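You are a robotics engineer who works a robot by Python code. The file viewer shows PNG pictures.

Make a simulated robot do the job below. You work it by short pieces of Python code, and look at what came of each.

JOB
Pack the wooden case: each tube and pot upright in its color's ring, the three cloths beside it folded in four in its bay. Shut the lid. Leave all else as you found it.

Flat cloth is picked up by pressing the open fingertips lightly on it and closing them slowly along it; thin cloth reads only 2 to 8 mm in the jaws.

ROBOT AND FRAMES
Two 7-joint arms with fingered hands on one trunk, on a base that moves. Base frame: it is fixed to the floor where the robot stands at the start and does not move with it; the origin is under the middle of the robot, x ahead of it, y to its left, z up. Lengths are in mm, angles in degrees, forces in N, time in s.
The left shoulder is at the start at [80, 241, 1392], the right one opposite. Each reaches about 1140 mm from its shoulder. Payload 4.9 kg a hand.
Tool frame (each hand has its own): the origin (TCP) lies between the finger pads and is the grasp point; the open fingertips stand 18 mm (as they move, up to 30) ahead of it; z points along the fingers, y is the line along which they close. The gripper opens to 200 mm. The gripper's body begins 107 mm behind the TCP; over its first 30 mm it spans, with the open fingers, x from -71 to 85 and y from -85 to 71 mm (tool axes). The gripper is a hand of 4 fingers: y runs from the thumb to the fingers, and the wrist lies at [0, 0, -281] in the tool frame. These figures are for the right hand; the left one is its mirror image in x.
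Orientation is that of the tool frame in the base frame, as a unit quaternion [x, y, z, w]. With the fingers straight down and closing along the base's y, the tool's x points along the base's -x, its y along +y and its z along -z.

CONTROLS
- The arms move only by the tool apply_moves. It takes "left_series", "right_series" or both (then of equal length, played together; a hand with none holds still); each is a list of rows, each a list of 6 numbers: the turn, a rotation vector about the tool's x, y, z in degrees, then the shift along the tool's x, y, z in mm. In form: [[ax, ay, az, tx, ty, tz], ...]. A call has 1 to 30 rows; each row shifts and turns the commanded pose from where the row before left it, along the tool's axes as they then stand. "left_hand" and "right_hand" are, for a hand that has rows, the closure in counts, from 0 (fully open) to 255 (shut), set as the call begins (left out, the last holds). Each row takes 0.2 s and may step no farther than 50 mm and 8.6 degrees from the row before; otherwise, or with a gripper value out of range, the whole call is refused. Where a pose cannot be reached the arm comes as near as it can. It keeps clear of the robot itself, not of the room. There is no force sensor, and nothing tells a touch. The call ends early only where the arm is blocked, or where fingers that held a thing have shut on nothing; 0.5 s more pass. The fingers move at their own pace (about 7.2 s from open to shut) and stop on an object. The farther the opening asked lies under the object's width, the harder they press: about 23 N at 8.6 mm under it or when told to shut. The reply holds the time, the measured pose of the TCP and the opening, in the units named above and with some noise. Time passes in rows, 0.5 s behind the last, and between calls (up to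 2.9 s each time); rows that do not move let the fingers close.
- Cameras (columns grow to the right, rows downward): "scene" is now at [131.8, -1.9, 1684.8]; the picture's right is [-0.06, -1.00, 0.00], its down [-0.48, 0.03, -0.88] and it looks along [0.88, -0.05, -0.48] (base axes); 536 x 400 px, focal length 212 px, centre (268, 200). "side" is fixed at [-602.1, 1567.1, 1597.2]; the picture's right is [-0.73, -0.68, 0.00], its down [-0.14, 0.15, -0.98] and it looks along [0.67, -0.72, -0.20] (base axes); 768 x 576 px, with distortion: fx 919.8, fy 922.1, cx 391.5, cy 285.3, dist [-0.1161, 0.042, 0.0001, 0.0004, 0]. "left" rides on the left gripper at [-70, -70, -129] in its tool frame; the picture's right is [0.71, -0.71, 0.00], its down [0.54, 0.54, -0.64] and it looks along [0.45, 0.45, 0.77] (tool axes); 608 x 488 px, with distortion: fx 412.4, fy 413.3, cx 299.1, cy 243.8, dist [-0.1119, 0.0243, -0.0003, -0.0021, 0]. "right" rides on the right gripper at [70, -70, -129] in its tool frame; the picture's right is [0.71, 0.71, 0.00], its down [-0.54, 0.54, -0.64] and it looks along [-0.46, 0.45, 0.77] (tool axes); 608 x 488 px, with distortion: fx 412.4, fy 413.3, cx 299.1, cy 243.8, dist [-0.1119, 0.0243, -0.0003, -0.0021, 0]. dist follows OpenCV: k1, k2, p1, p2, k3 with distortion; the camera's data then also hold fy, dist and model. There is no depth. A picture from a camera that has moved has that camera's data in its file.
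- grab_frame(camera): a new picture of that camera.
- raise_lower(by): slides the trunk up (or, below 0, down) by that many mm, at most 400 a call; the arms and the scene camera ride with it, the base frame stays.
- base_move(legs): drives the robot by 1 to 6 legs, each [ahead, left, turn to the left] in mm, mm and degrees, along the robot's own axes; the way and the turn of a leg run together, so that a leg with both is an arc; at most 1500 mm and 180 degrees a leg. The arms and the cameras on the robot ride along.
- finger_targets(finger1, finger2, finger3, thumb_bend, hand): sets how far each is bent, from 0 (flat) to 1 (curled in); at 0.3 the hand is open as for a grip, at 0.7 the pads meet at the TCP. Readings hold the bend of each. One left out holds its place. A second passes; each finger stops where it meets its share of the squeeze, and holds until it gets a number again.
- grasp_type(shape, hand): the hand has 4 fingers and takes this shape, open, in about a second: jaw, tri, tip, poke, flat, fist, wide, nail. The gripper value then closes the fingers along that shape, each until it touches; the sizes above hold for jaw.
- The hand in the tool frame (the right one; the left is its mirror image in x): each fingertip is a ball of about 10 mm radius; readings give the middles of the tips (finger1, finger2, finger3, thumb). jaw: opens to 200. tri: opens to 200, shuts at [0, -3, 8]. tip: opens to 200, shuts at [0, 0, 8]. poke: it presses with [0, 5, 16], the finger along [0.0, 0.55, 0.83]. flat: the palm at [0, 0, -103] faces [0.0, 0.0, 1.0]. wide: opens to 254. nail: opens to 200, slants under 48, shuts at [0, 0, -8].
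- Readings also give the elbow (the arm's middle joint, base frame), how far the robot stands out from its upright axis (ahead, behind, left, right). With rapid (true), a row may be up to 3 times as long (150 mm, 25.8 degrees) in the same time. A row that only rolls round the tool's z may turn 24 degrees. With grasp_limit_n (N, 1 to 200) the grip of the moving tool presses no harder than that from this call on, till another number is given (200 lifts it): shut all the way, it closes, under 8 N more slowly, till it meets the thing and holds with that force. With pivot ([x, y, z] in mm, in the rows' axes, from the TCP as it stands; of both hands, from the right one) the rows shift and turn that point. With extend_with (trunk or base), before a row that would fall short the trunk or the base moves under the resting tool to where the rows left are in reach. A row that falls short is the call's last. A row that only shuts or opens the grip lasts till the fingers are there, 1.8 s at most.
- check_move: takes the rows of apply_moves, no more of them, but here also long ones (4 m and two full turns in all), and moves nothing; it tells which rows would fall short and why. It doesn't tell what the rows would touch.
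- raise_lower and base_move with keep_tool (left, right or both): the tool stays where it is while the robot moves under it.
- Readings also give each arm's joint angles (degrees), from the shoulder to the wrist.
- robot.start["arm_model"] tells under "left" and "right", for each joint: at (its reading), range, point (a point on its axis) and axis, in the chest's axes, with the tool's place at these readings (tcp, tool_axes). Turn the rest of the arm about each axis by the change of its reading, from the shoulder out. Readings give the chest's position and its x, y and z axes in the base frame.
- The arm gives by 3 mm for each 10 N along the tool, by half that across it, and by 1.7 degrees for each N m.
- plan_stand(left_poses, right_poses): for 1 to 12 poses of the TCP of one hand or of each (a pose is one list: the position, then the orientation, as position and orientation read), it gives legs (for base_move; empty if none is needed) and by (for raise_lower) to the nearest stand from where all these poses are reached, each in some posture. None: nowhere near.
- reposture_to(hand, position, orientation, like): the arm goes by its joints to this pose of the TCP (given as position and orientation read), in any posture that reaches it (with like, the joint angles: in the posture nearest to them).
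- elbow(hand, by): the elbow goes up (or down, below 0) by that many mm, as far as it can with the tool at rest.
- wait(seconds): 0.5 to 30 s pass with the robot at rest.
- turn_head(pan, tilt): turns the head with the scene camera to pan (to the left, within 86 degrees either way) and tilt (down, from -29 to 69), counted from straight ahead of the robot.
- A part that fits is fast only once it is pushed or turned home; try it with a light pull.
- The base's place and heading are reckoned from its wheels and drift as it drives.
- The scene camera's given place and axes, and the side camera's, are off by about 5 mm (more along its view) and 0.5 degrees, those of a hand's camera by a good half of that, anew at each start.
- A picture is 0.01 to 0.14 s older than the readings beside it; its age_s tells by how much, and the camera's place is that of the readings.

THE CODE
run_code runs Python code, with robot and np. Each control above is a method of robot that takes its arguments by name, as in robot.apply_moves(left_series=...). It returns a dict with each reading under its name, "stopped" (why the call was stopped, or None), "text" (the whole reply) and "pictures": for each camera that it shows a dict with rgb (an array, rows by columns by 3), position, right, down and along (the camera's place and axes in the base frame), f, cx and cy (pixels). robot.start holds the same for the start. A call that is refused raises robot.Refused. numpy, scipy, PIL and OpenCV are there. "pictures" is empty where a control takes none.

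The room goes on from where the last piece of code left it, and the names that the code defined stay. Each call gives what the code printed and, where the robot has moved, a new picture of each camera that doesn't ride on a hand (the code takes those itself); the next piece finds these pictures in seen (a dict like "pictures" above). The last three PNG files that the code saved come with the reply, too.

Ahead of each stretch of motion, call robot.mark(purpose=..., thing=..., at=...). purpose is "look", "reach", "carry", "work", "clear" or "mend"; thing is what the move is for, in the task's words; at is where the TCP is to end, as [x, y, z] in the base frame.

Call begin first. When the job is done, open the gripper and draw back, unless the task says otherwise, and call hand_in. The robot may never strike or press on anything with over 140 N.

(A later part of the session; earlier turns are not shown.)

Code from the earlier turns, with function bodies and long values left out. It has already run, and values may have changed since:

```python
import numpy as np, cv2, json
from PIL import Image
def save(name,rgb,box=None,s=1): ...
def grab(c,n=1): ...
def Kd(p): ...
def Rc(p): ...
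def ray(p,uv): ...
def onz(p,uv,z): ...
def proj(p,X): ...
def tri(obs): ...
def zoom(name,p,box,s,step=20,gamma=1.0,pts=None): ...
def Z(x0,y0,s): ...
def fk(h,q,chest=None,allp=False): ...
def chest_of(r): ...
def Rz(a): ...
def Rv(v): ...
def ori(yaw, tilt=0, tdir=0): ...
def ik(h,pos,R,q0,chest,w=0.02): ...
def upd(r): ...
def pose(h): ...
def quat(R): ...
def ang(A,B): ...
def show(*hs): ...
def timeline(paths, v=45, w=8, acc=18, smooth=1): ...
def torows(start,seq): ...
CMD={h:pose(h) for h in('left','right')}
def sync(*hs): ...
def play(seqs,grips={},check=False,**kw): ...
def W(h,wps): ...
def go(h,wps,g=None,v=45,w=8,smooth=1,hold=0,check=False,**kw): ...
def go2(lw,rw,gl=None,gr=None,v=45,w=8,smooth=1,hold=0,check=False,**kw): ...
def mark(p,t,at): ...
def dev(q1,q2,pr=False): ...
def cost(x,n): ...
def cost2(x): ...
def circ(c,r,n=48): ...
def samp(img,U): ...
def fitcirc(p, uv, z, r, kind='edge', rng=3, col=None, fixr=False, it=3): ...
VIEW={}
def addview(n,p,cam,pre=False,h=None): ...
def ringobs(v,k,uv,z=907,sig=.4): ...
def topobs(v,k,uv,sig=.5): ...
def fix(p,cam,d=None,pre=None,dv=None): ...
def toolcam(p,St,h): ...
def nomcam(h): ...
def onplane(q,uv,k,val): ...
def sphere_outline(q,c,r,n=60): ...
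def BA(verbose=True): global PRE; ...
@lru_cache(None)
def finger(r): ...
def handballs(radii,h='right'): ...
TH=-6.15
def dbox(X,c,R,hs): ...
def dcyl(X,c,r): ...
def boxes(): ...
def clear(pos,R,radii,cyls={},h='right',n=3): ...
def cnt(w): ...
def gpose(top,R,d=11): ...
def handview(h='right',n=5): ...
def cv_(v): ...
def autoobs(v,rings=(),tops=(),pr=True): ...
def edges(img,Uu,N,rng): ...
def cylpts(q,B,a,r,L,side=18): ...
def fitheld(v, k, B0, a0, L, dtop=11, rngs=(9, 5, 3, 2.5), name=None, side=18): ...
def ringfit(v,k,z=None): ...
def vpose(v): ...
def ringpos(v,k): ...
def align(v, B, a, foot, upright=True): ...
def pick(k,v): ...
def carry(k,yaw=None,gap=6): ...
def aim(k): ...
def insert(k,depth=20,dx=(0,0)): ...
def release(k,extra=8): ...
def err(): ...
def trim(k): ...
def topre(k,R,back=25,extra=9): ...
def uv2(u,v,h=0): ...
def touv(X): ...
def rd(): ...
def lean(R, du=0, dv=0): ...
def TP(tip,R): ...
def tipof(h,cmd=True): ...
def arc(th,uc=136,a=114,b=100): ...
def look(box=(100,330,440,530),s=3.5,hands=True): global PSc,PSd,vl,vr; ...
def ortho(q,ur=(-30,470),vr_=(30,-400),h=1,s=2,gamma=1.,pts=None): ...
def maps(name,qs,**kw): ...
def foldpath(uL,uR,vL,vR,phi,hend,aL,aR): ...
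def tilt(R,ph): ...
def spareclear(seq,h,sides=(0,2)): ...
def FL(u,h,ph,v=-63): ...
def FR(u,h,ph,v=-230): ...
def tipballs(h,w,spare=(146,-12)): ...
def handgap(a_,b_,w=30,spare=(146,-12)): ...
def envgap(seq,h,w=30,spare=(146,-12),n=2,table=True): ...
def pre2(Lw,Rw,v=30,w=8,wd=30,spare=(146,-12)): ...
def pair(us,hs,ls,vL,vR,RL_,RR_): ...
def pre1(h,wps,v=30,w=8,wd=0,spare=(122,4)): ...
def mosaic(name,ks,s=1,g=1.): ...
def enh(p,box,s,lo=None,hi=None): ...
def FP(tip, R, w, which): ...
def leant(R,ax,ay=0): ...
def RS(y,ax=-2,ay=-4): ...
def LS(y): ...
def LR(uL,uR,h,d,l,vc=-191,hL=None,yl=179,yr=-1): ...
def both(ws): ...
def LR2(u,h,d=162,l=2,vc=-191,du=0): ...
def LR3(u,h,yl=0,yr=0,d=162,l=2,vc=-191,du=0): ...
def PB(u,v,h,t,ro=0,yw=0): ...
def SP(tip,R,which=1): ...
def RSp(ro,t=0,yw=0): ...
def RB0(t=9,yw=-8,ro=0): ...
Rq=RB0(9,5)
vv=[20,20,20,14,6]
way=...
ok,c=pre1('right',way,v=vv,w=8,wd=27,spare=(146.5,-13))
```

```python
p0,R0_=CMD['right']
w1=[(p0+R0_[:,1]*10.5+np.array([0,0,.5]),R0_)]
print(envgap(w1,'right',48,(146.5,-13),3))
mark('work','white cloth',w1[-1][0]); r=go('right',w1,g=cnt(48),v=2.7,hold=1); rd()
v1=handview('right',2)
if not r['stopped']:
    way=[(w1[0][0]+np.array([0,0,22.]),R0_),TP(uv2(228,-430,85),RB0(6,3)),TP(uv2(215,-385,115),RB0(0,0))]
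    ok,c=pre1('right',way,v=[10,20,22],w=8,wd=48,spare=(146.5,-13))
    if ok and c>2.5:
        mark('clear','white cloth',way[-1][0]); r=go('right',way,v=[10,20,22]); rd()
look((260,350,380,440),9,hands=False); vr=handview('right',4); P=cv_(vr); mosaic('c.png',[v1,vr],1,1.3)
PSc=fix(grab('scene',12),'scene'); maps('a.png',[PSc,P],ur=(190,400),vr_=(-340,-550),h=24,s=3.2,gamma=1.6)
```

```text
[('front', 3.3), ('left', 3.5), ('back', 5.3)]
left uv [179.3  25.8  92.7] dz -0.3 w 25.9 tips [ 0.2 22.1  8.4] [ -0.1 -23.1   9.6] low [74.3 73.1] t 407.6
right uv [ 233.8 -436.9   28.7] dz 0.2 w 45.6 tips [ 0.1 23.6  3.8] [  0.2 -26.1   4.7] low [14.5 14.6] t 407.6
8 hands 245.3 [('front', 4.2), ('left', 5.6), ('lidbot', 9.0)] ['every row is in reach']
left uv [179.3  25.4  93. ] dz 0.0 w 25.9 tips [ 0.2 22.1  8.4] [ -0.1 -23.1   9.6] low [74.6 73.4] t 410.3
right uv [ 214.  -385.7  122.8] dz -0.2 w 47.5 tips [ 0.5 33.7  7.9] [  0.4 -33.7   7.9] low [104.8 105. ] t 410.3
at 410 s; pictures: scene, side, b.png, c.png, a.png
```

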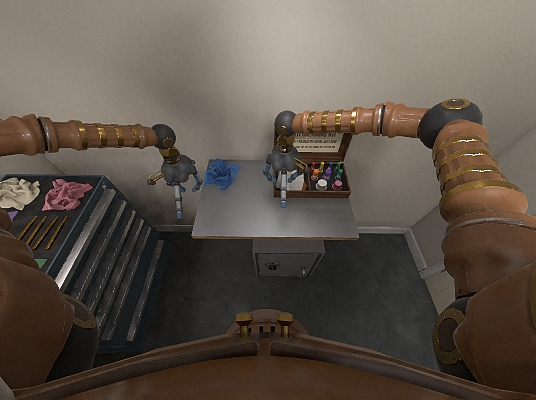

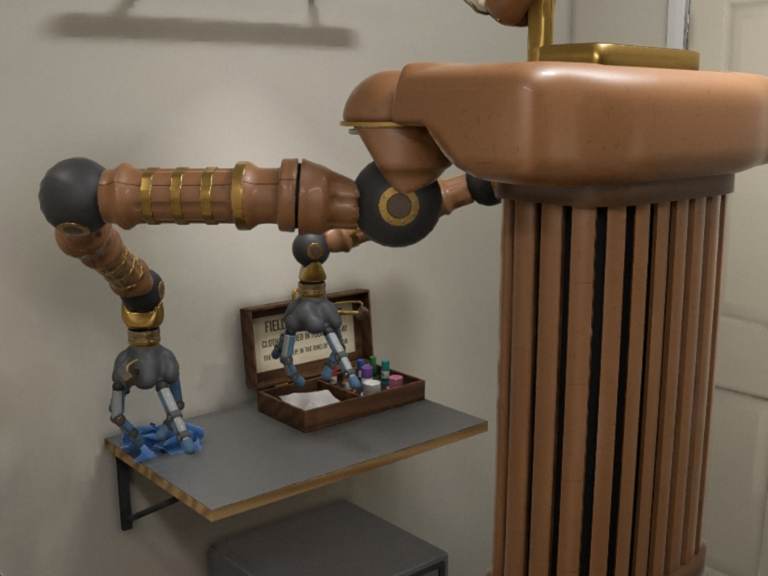

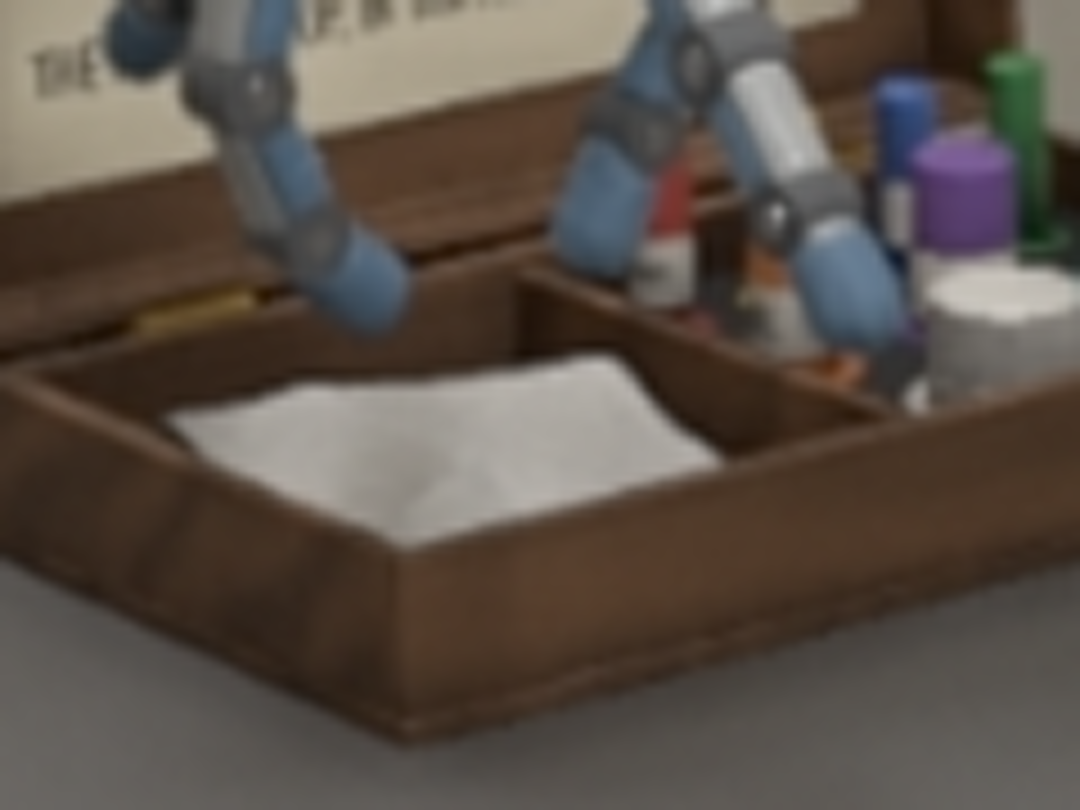

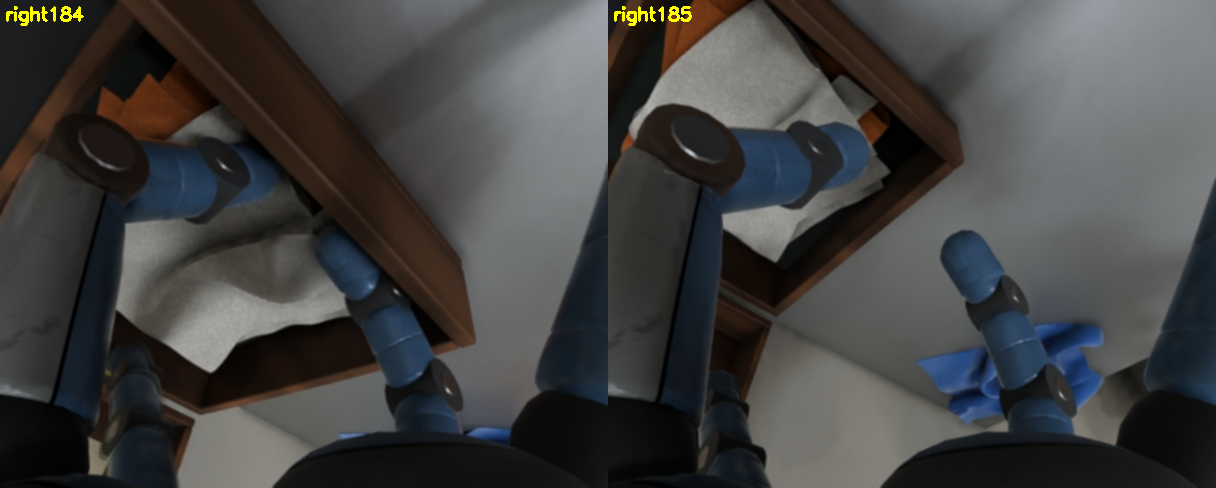

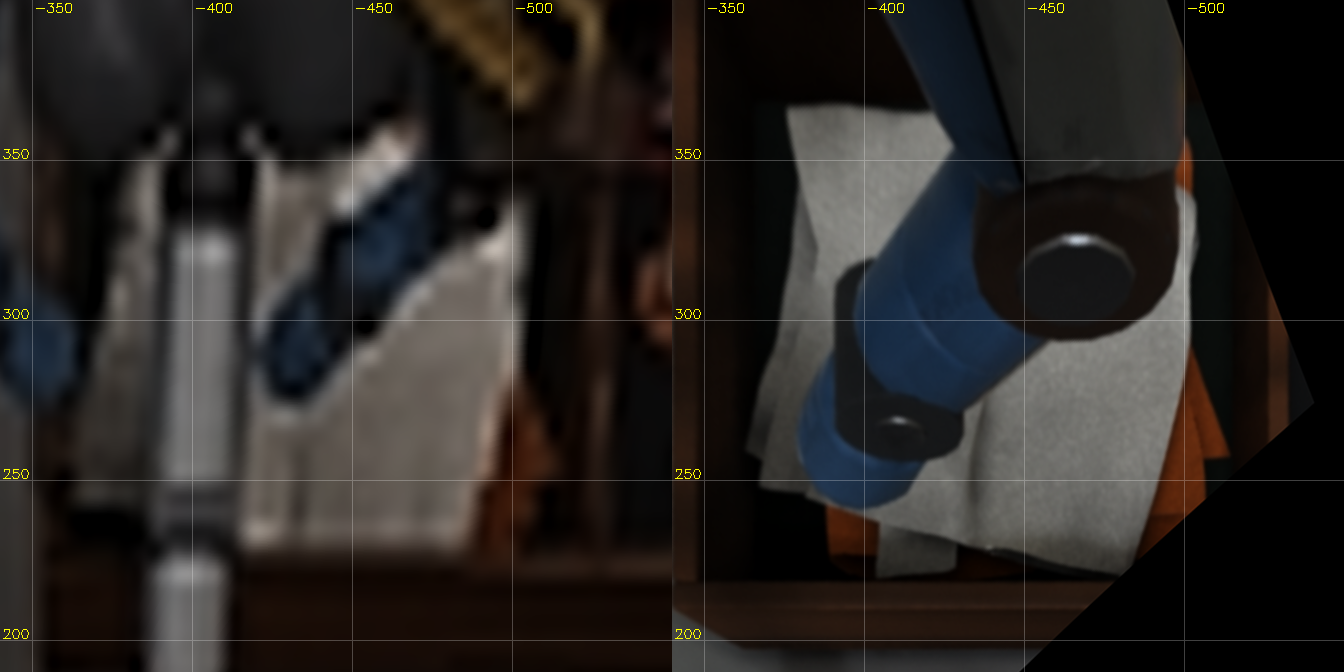

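```python
vl=handview('left',8); PSd=fix(grab('side',10),'side'); PSc=fix(grab('scene',14),'scene')
maps('a.png',[cv_(vl),cv_('left134'),cv_('left142')],ur=(220,470),vr_=(30,-200),h=2,s=2,gamma=.9)
maps('b.png',[PSc,cv_('right135'),cv_('right160')],ur=(220,470),vr_=(30,-200),h=2,s=2,gamma=.8)
print([k for k in VIEW][-62:])
q=fix(seen['side'],'side') if False else PSd
b=(115,410,215,470); zoom('c.png',enh(PSd,b,1),b,11,10,.9)
```

```text
['right125', 'left126', 'right127', 'left128', 'right129', 'left130', 'right131', 'left132', 'right133', 'left134', 'right135', 'left136', 'right137', 'left138', 'right139', 'left140', 'right141', 'left142', 'right143', 'left144', 'right145', 'left146', 'right147', 'left148', 'right149', 'left150', 'right151', 'left152', 'right153', 'left154', 'right155', 'left156', 'right157', 'right158', 'left159', 'right160', 'left161', 'right162', 'left163', 'left164', 'right165', 'right166', 'left167', 'right168', 'right169', 'left170', 'right171', 'left172', 'right173', 'left174', 'right175', 'right176', 'left177', 'right178', 'left179', 'right180', 'right181', 'right182', 'right183', 'right184', 'right185', 'left186']
at 410 s; pictures: a.png, b.png, c.png
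```

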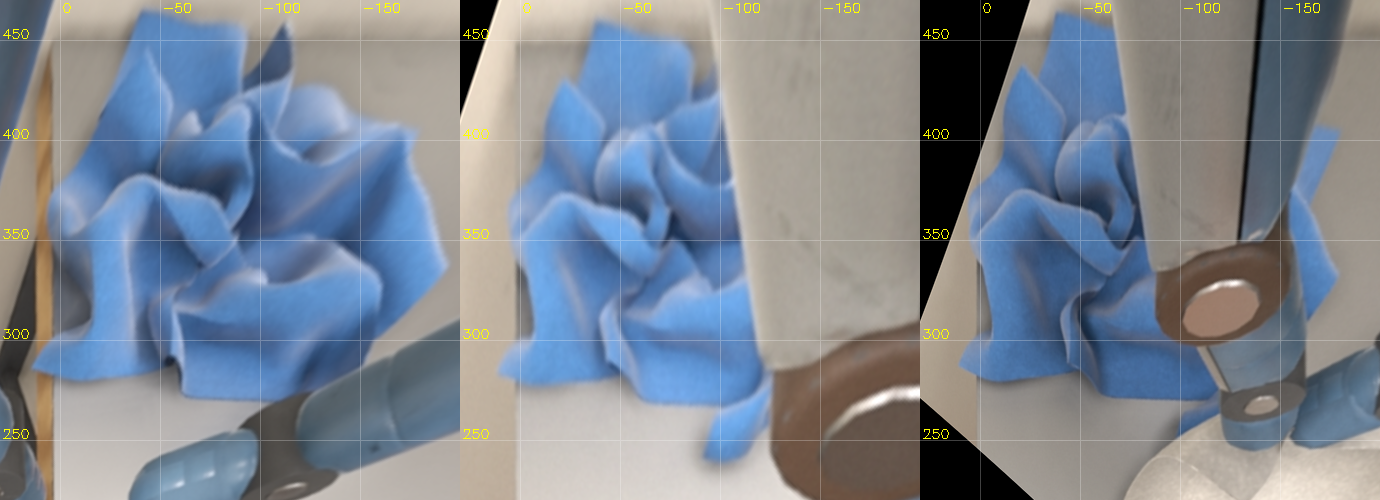

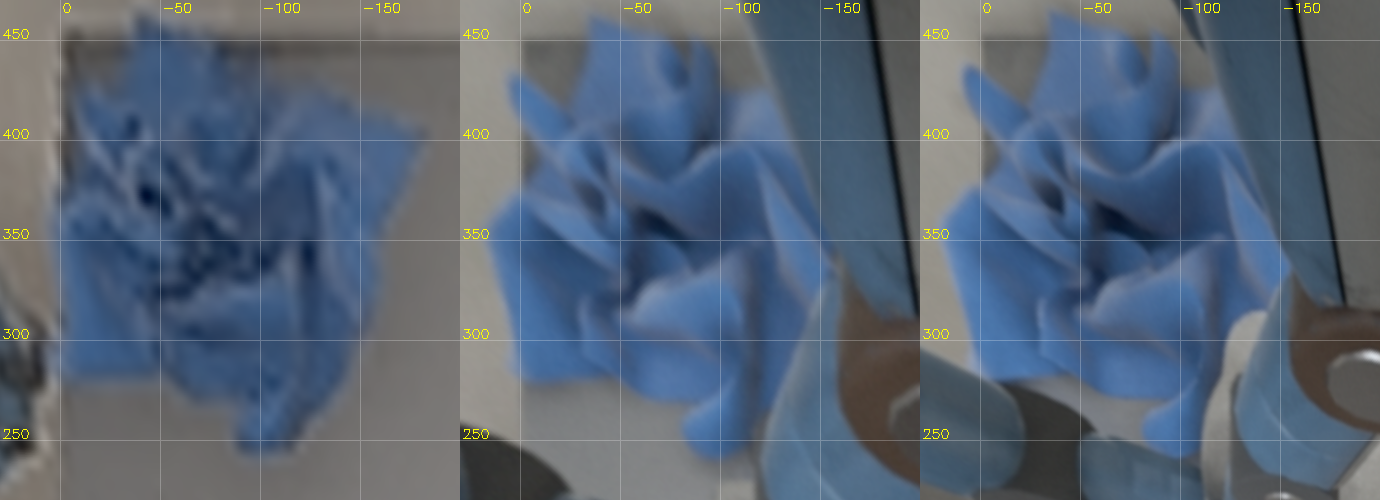

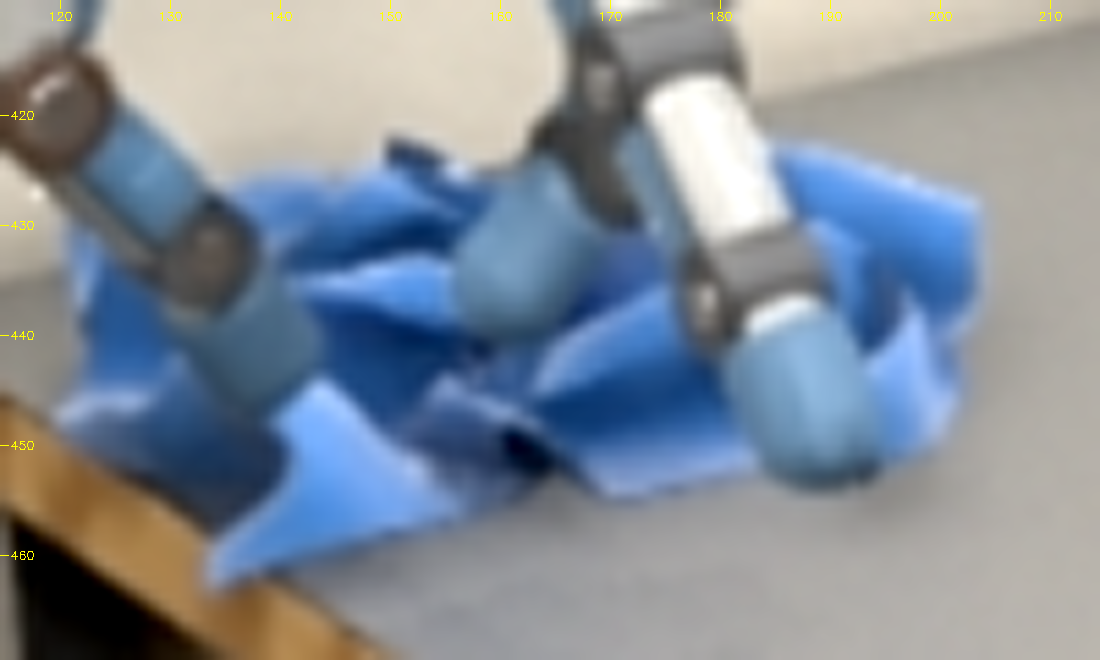

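```python
sync()
way=[TP(uv2(200,-300,105),ori(TH)),TP(uv2(185,-205,62),ori(TH))]
ok,c=pre1('right',way,v=30,w=8,wd=47,spare=(146.5,-13))
if ok and c>4:
    mark('reach','blue cloth',way[-1][0]); r=go('right',way,g=cnt(41),v=30); rd()
vr=handview('right',8); P=cv_(vr); zoom('c.png',P,(0,0,608,488),1.5,40,.8)
maps('a.png',[P],ur=(210,340),vr_=(-40,-180),h=2,s=6,gamma=.7)
print(proj(P,uv2(255,-100,10)))
```

```text
8 hands 65.7 [('lidL', 36.1), ('front', 48.4), ('left', 48.4)] ['every row is in reach']
left uv [179.3  25.4  92.8] dz -0.2 w 25.9 tips [ 0.2 22.1  8.4] [ -0.1 -23.1   9.6] low [74.4 73.2] t 412.4
right uv [ 185.  -204.9   69.8] dz -0.2 w 41.9 tips [ 0.6 29.7  8.1] [  0.  -29.9   7.8] low [51.6 52.1] t 412.4
[335.2 310.5]
at 412 s; pictures: scene, side, c.png, a.png
```

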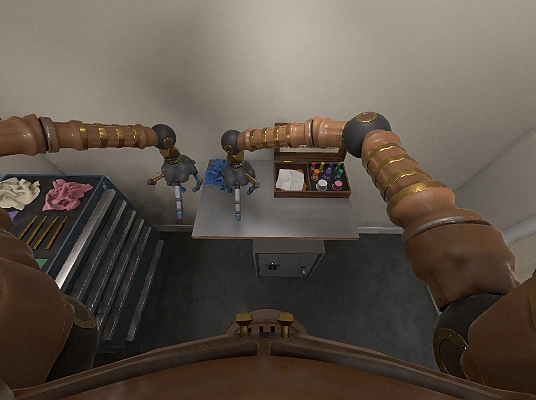

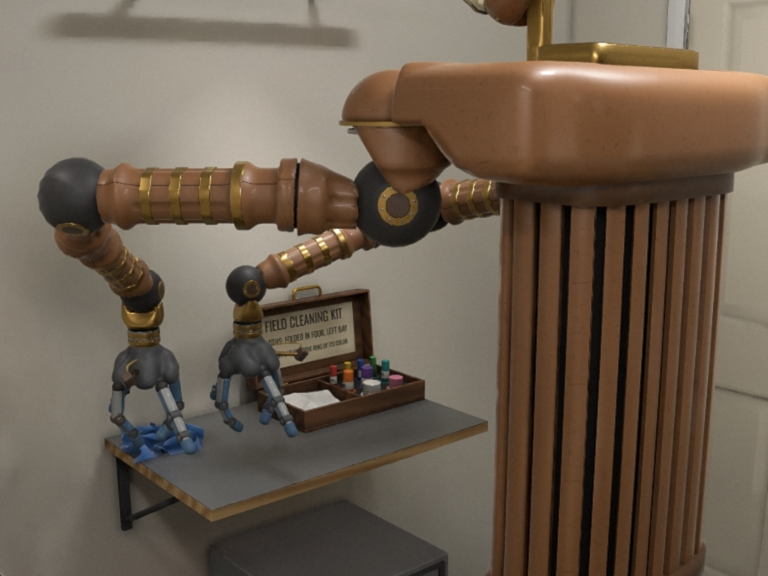

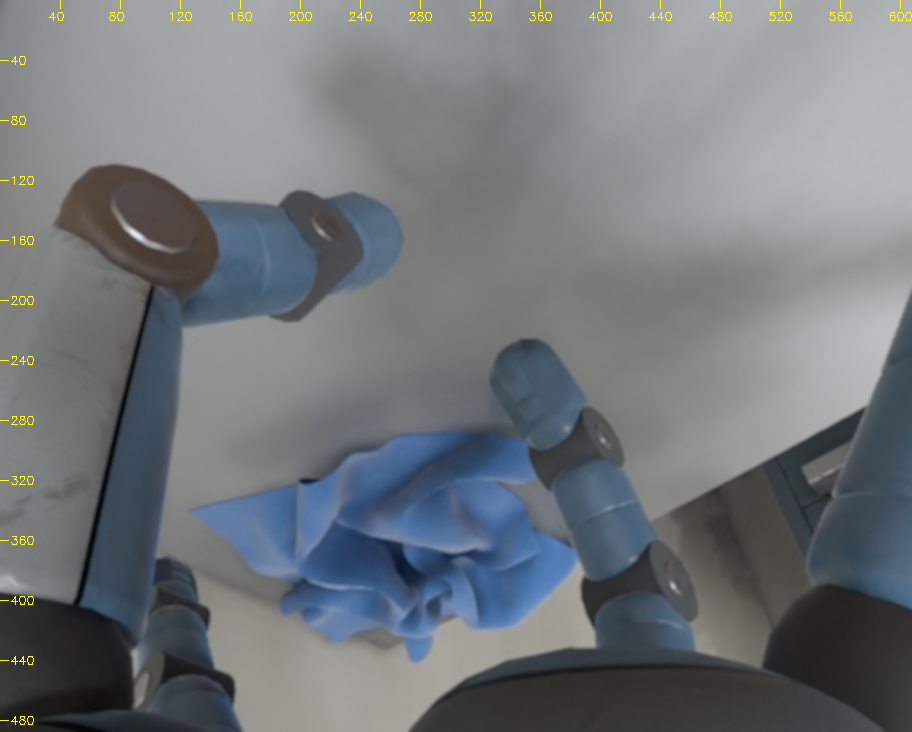

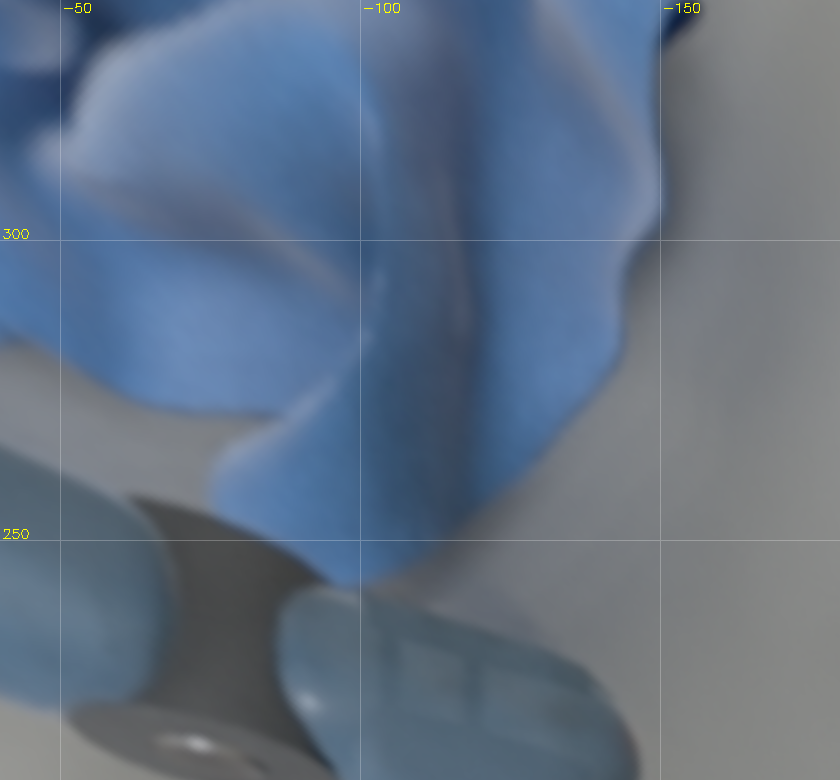

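```python
ims=[]
for k in ['left134','left136','left138','left140','right135','right160','right162','right185',vr]:
    p=cv_(k); c=proj(p,uv2(265,-105,12)); d=np.linalg.norm(np.array(p['position'])-uv2(265,-105,12)); rr=int(412*62/d)
    x0,y0=int(c[0]-rr),int(c[1]-rr); a=np.pad(np.asarray(p['rgb'],float),((200,200),(200,200),(0,0)))[y0+200:y0+200+2*rr,x0+200:x0+200+2*rr]
    if a.size==0 or a.shape[0]!=a.shape[1]: a=np.zeros((10,10,3))
    a=cv2.resize(np.clip(255*(a/max(np.percentile(a,99),1))**.9,0,255).astype(np.uint8),(400,400),interpolation=cv2.INTER_CUBIC); cv2.putText(a,k,(5,20),0,.6,(255,255,0),2); ims.append(a)
Image.fromarray(np.vstack([np.hstack(ims[i:i+3]) for i in (0,3,6)])).save('a.png')
PSc=fix(grab('scene',16),'scene'); PSd=fix(grab('side',16),'side')
b=(200,155,240,195); zoom('b.png',enh(PSc,b,1),b,20,10,.8)
```

```text
at 412 s; pictures: a.png, b.png
```

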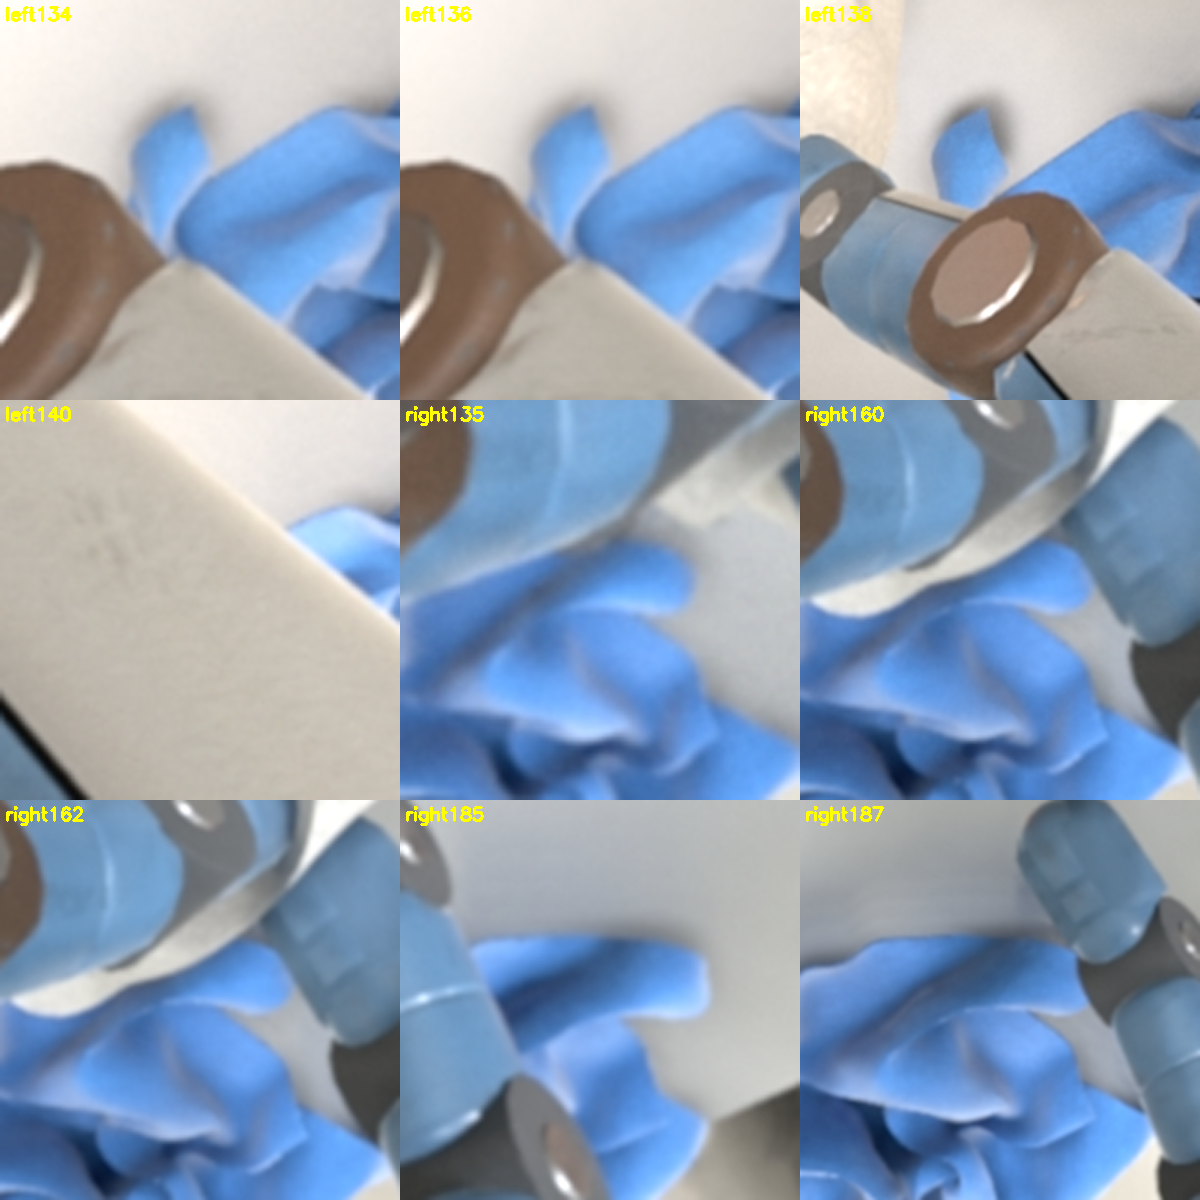

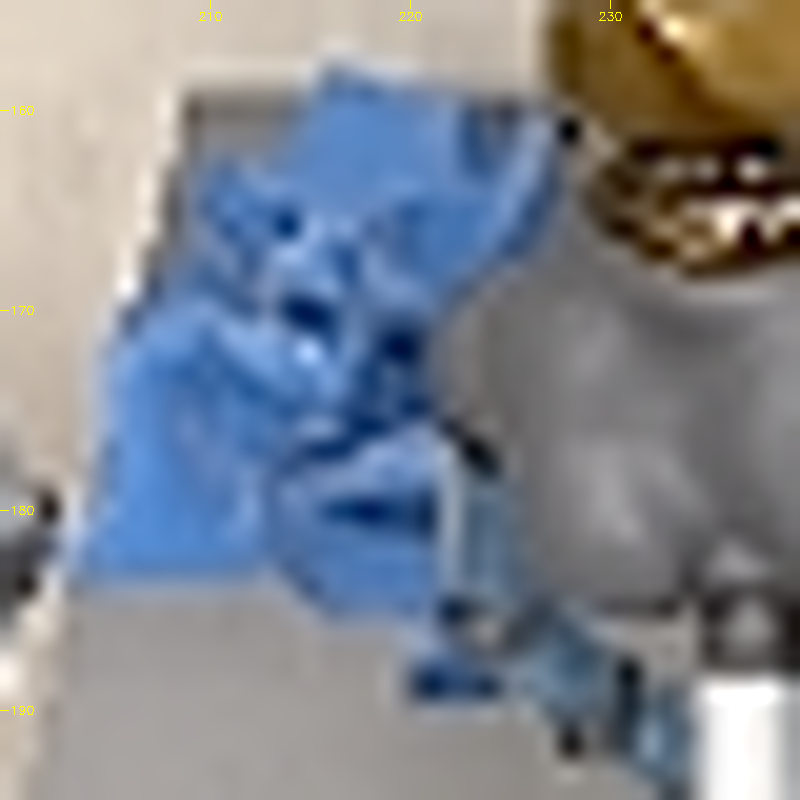

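```python
def RS2(y): return leant(ori(TH+y),2,0)
p,R=FP(uv2(252,-103,9),RS2(0),41,1); print([touv(p+R@np.array(t)).round(0).tolist() for t in ([0,30,7.4],[0,-30,7.4])])
dn=[FP(uv2(240,-118,48),RS2(0),41,1),FP(uv2(252,-104,26),RS2(0),41,1),FP(uv2(252,-103,8.4),RS2(0),41,1)]
ok,c=pre1('right',dn,v=[22,14,7],w=8,wd=41,spare=(146,-12))
if ok:
    mark('reach','blue cloth',dn[-1][0]); r=go('right',dn,v=[22,14,7]); rd(); v1=handview('right',2)
    sl=[FP(uv2(222,-150,8.4),RS2(-2),41,1),FP(uv2(165,-255,8.6),RS2(-8),41,1)]
    ok,c=pre1('right',sl,v=15,w=6,wd=41,spare=(146,-12))
    if ok and not r['stopped']:
        mark('work','blue cloth',sl[-1][0]); r=go('right',sl,v=15,w=6); rd()
    look((100,350,340,500),4.5,hands=False); vl,vr=handview('left',4),handview('right',4); mosaic('a.png',[v1,vr],1,.8)
    maps('c.png',[cv_(vl),PSc],ur=(100,460),vr_=(20,-320),h=2,s=2,gamma=.9)
```

```text
[[252.0, -103.0, 9.0], [252.0, -163.0, 11.0]]
10 hands 25.7 [('shelf', -1.2), ('wall', 52.7), ('left', 97.1)] ['every row is in reach']
left uv [179.1  25.8  92.9] dz -0.1 w 25.9 tips [ 0.2 22.1  8.4] [ -0.1 -23.1   9.6] low [74.5 73.3] t 415.0
right uv [ 252.9 -130.9   17.5] dz 0.7 w 42.1 tips [ 0.2 28.3  7.3] [  0.  -29.9   7.8] low [-0.7  0.7] t 415.0
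13 hands 28.6 [('shelf', -1.2), ('front', 36.2), ('left', 36.2)] ['every row is in reach']
left uv [179.3  26.   92.8] dz -0.2 w 25.9 tips [ 0.2 22.1  8.4] [ -0.1 -23.1   9.6] low [74.4 73.2] t 418.3
right uv [ 160.3 -283.5   19. ] dz 2.0 w 40.2 tips [ 0.5 29.1  7.9] [  0.  -29.9   7.8] low [-0.   2.4] t 418.3
at 418 s; pictures: scene, side, b.png, a.png, c.png
```

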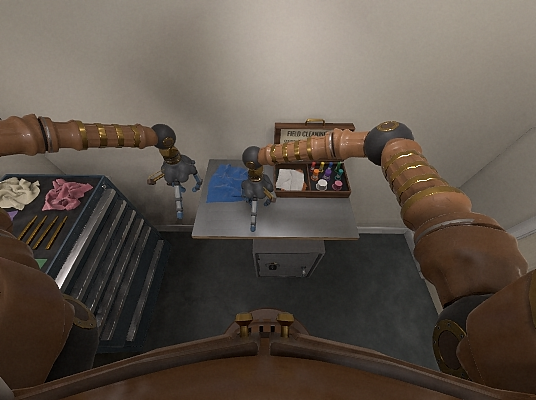

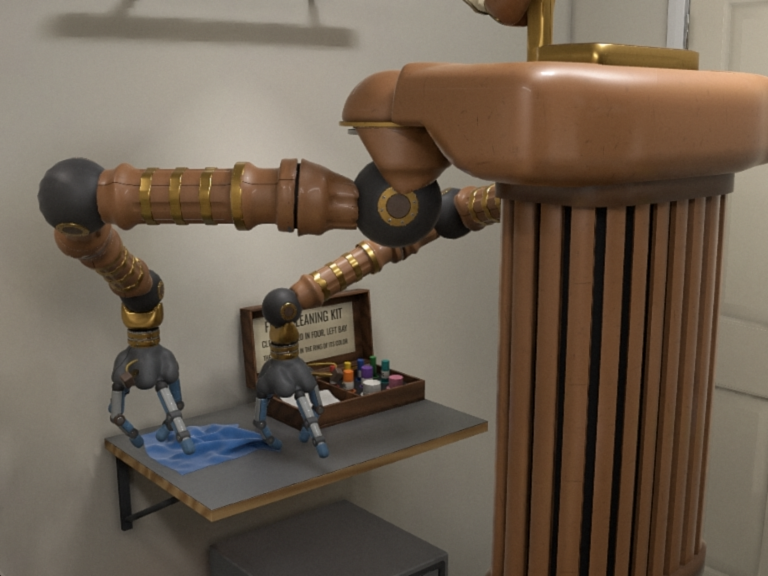

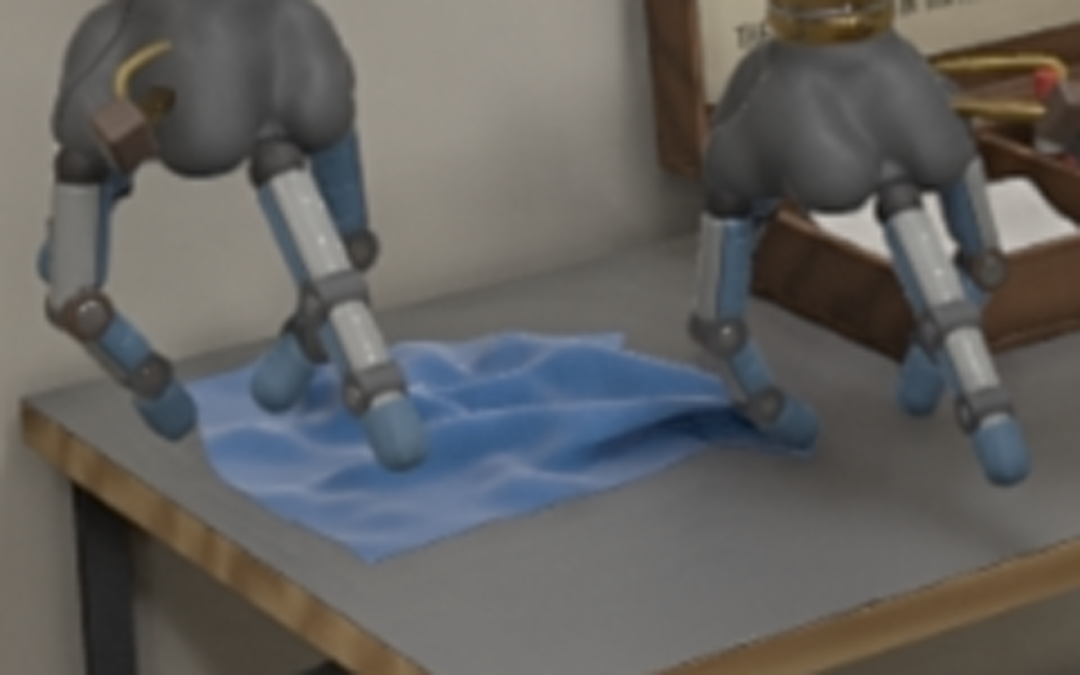

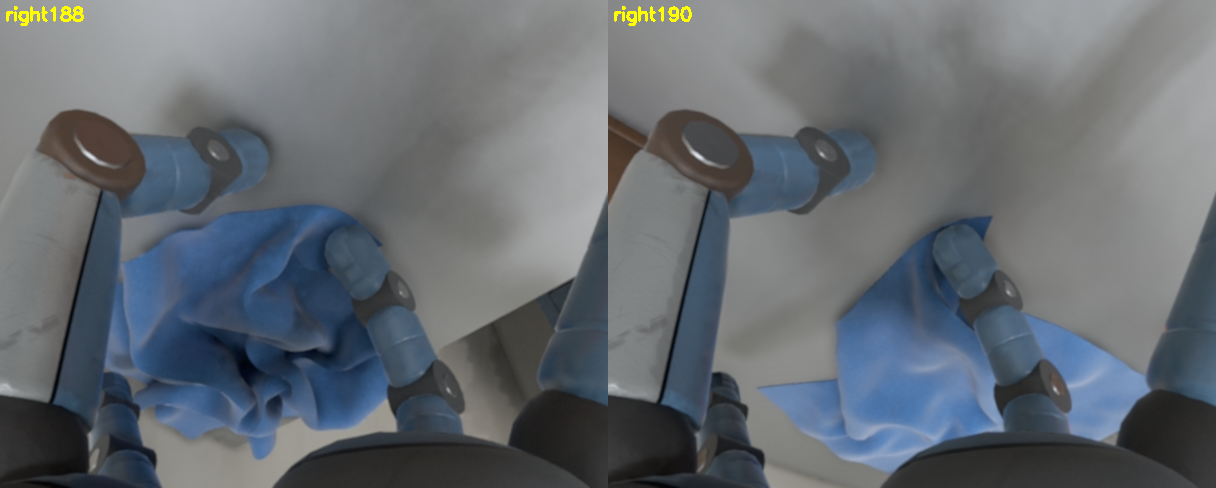

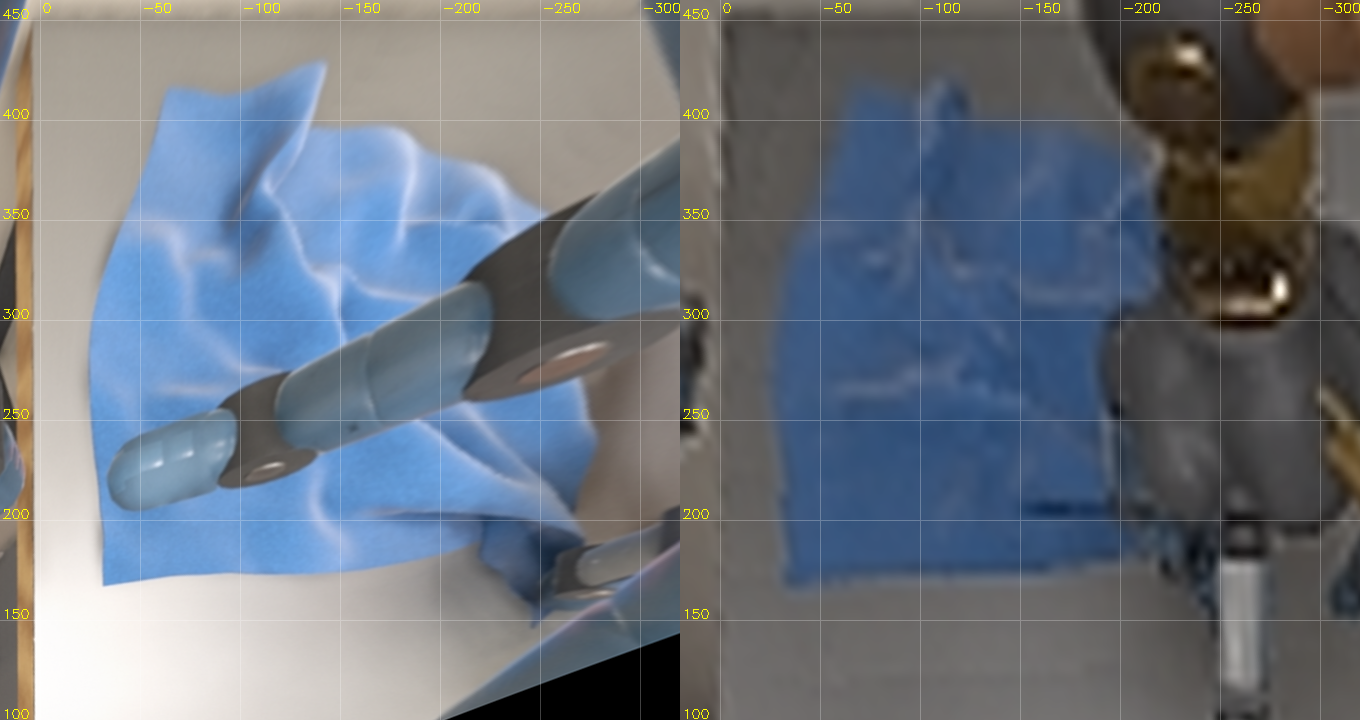

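```python
sync('left')
maps('d.png',[cv_(vl)],ur=(140,220),vr_=(-10,-130),h=1,s=6,gamma=.9)
cL=np.array([177.5,-69.5]); RLw=ori(TH+185)
lw=[TP(uv2(178,-35,62),ori(TH+184)),TP(uv2(*cL,24),RLw),TP(uv2(*cL,8.2),RLw)]
ok,c=pre1('left',lw,v=[22,20,6],w=8,wd=41,spare=(146,-12))
if ok:
    mark('reach','blue cloth',lw[-1][0]); r=go('left',lw,g=cnt(41),v=[22,20,6]); rd()
    sl=[FP(uv2(174,-266,8.8),RS2(8),41,1),FP(uv2(183,-277,8.8),RS2(24),41,1)]
    ok,c=pre1('right',sl,v=7,w=6,wd=41,spare=(146,-12)); print(envgap(sl,'right',41,(146,-12),2,False))
    if ok and not r['stopped'] and envgap(sl,'right',41,(146,-12),2,False)[0][1]>3:
        mark('work','blue cloth',sl[-1][0]); r=go('right',sl,v=7,w=6); rd()
    look((100,350,340,500),4.5,hands=False); vl,vr=handview('left',4),handview('right',4); mosaic('a.png',[vl,vr],1,.8)
    maps('c.png',[cv_(vl),cv_(vr)],ur=(120,320),vr_=(-10,-320),h=2,s=2.2,gamma=.8)
```

```text
10 hands 51.8 [('shelf', -0.8), ('wall', 125.6), ('front', 204.1)] ['every row is in reach']
left uv [177.9 -69.7  17.5] dz 1.3 w 40.2 tips [ 0.1 30.3  7.9] [ -0.4 -29.4   7.9] low [-0.4 -0.4] t 420.8
right uv [ 160.3 -283.7   18.9] dz 1.9 w 40.5 tips [ 0.5 29.1  7.9] [  0.  -29.9   7.8] low [-0.1  2.3] t 420.8
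7 hands 53.2 [('left', -14.1), ('front', -10.6), ('shelf', -1.0)] ['every row is in reach']
[('left', -14.1), ('front', -6.0)]
at 421 s; pictures: scene, side, b.png, a.png, c.png
```

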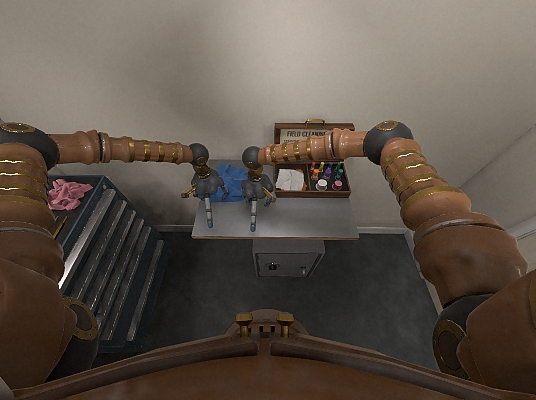

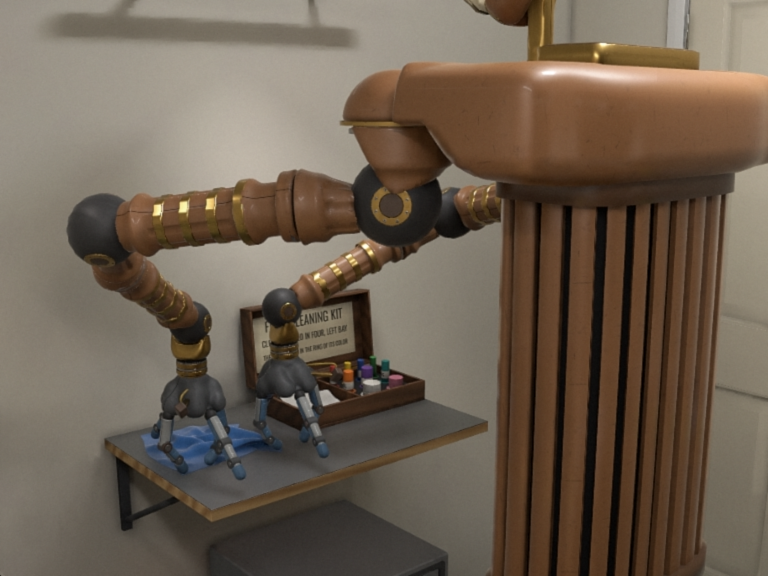

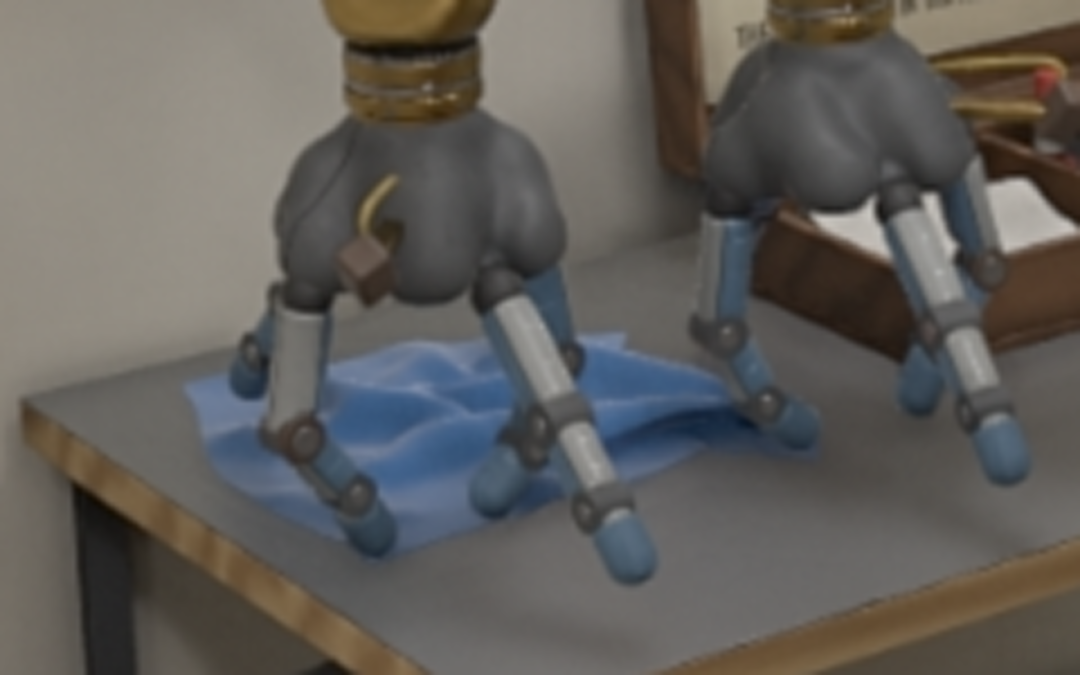

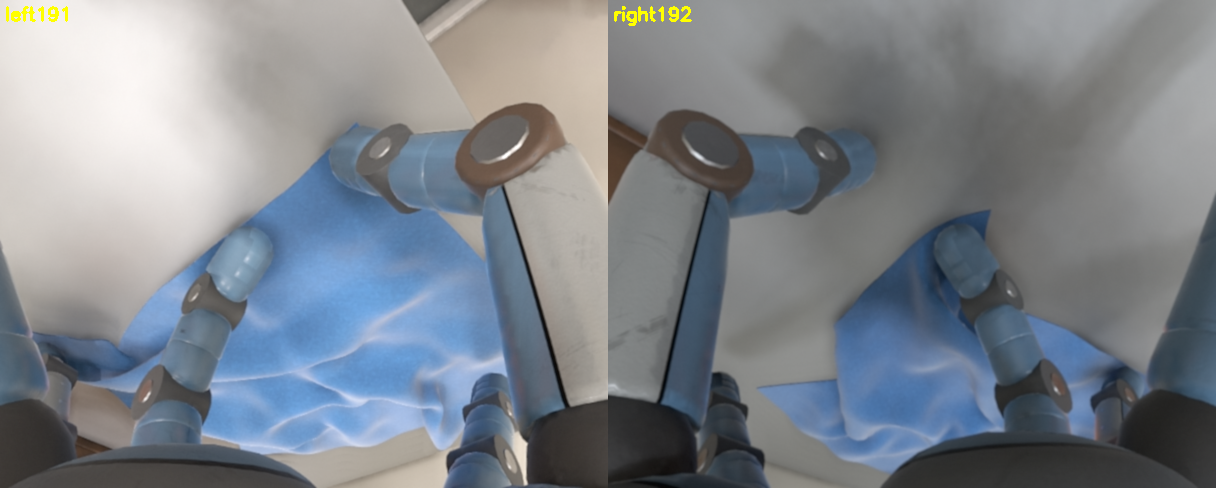

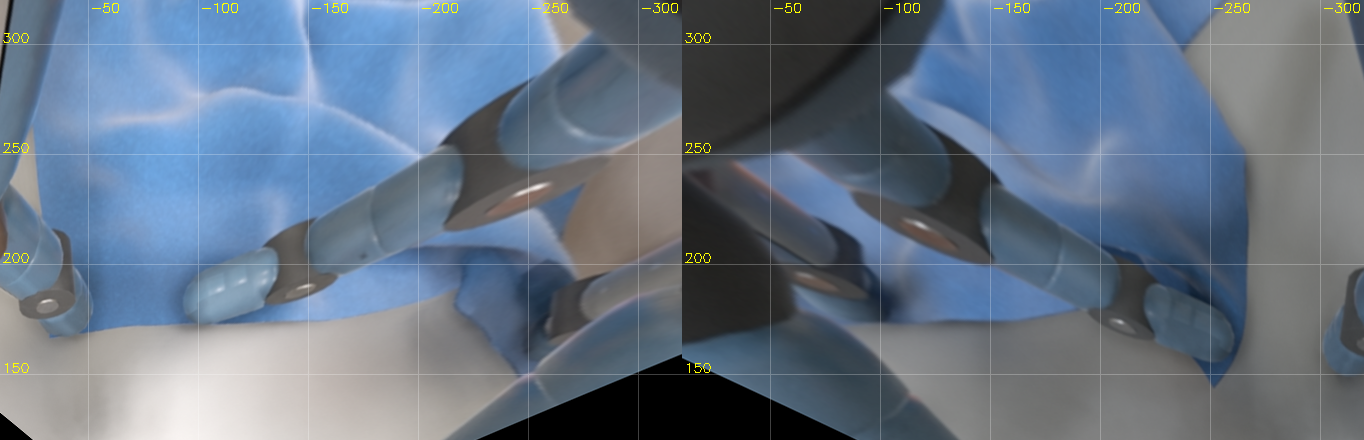

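```python
Lw=[TP(uv2(152,-69.5,8.2),ori(TH+184)),TP(uv2(127,-69.5,8.2),ori(TH+183))]
Rw=[FP(uv2(150,-267,9),RS2(12),41,1),FP(uv2(141,-278,9),RS2(34),41,1)]
if pre2(Lw,Rw,v=8,w=6,wd=41) and envgap(timeline([W('right',Rw)],8,6)[0],'right',41,(146,-12),2,False)[0][1]>4:
    mark('work','blue cloth',Rw[-1][0]); r=go2(Lw,Rw,v=8,w=6); rd()
look((100,350,340,500),4.5,hands=False); vl,vr=handview('left',4),handview('right',4); mosaic('a.png',[vl,vr],1,.8)
maps('c.png',[cv_(vl),cv_(vr)],ur=(80,280),vr_=(-10,-320),h=2,s=2.2,gamma=.8)
```

```text
hands 53.1 L [('shelf', -0.8), ('wall', 131.5)] R [('shelf', -1.0), ('front', 1.3)]
8 ['every row is in reach']
at 421 s; pictures: scene, side, b.png, a.png, c.png
```

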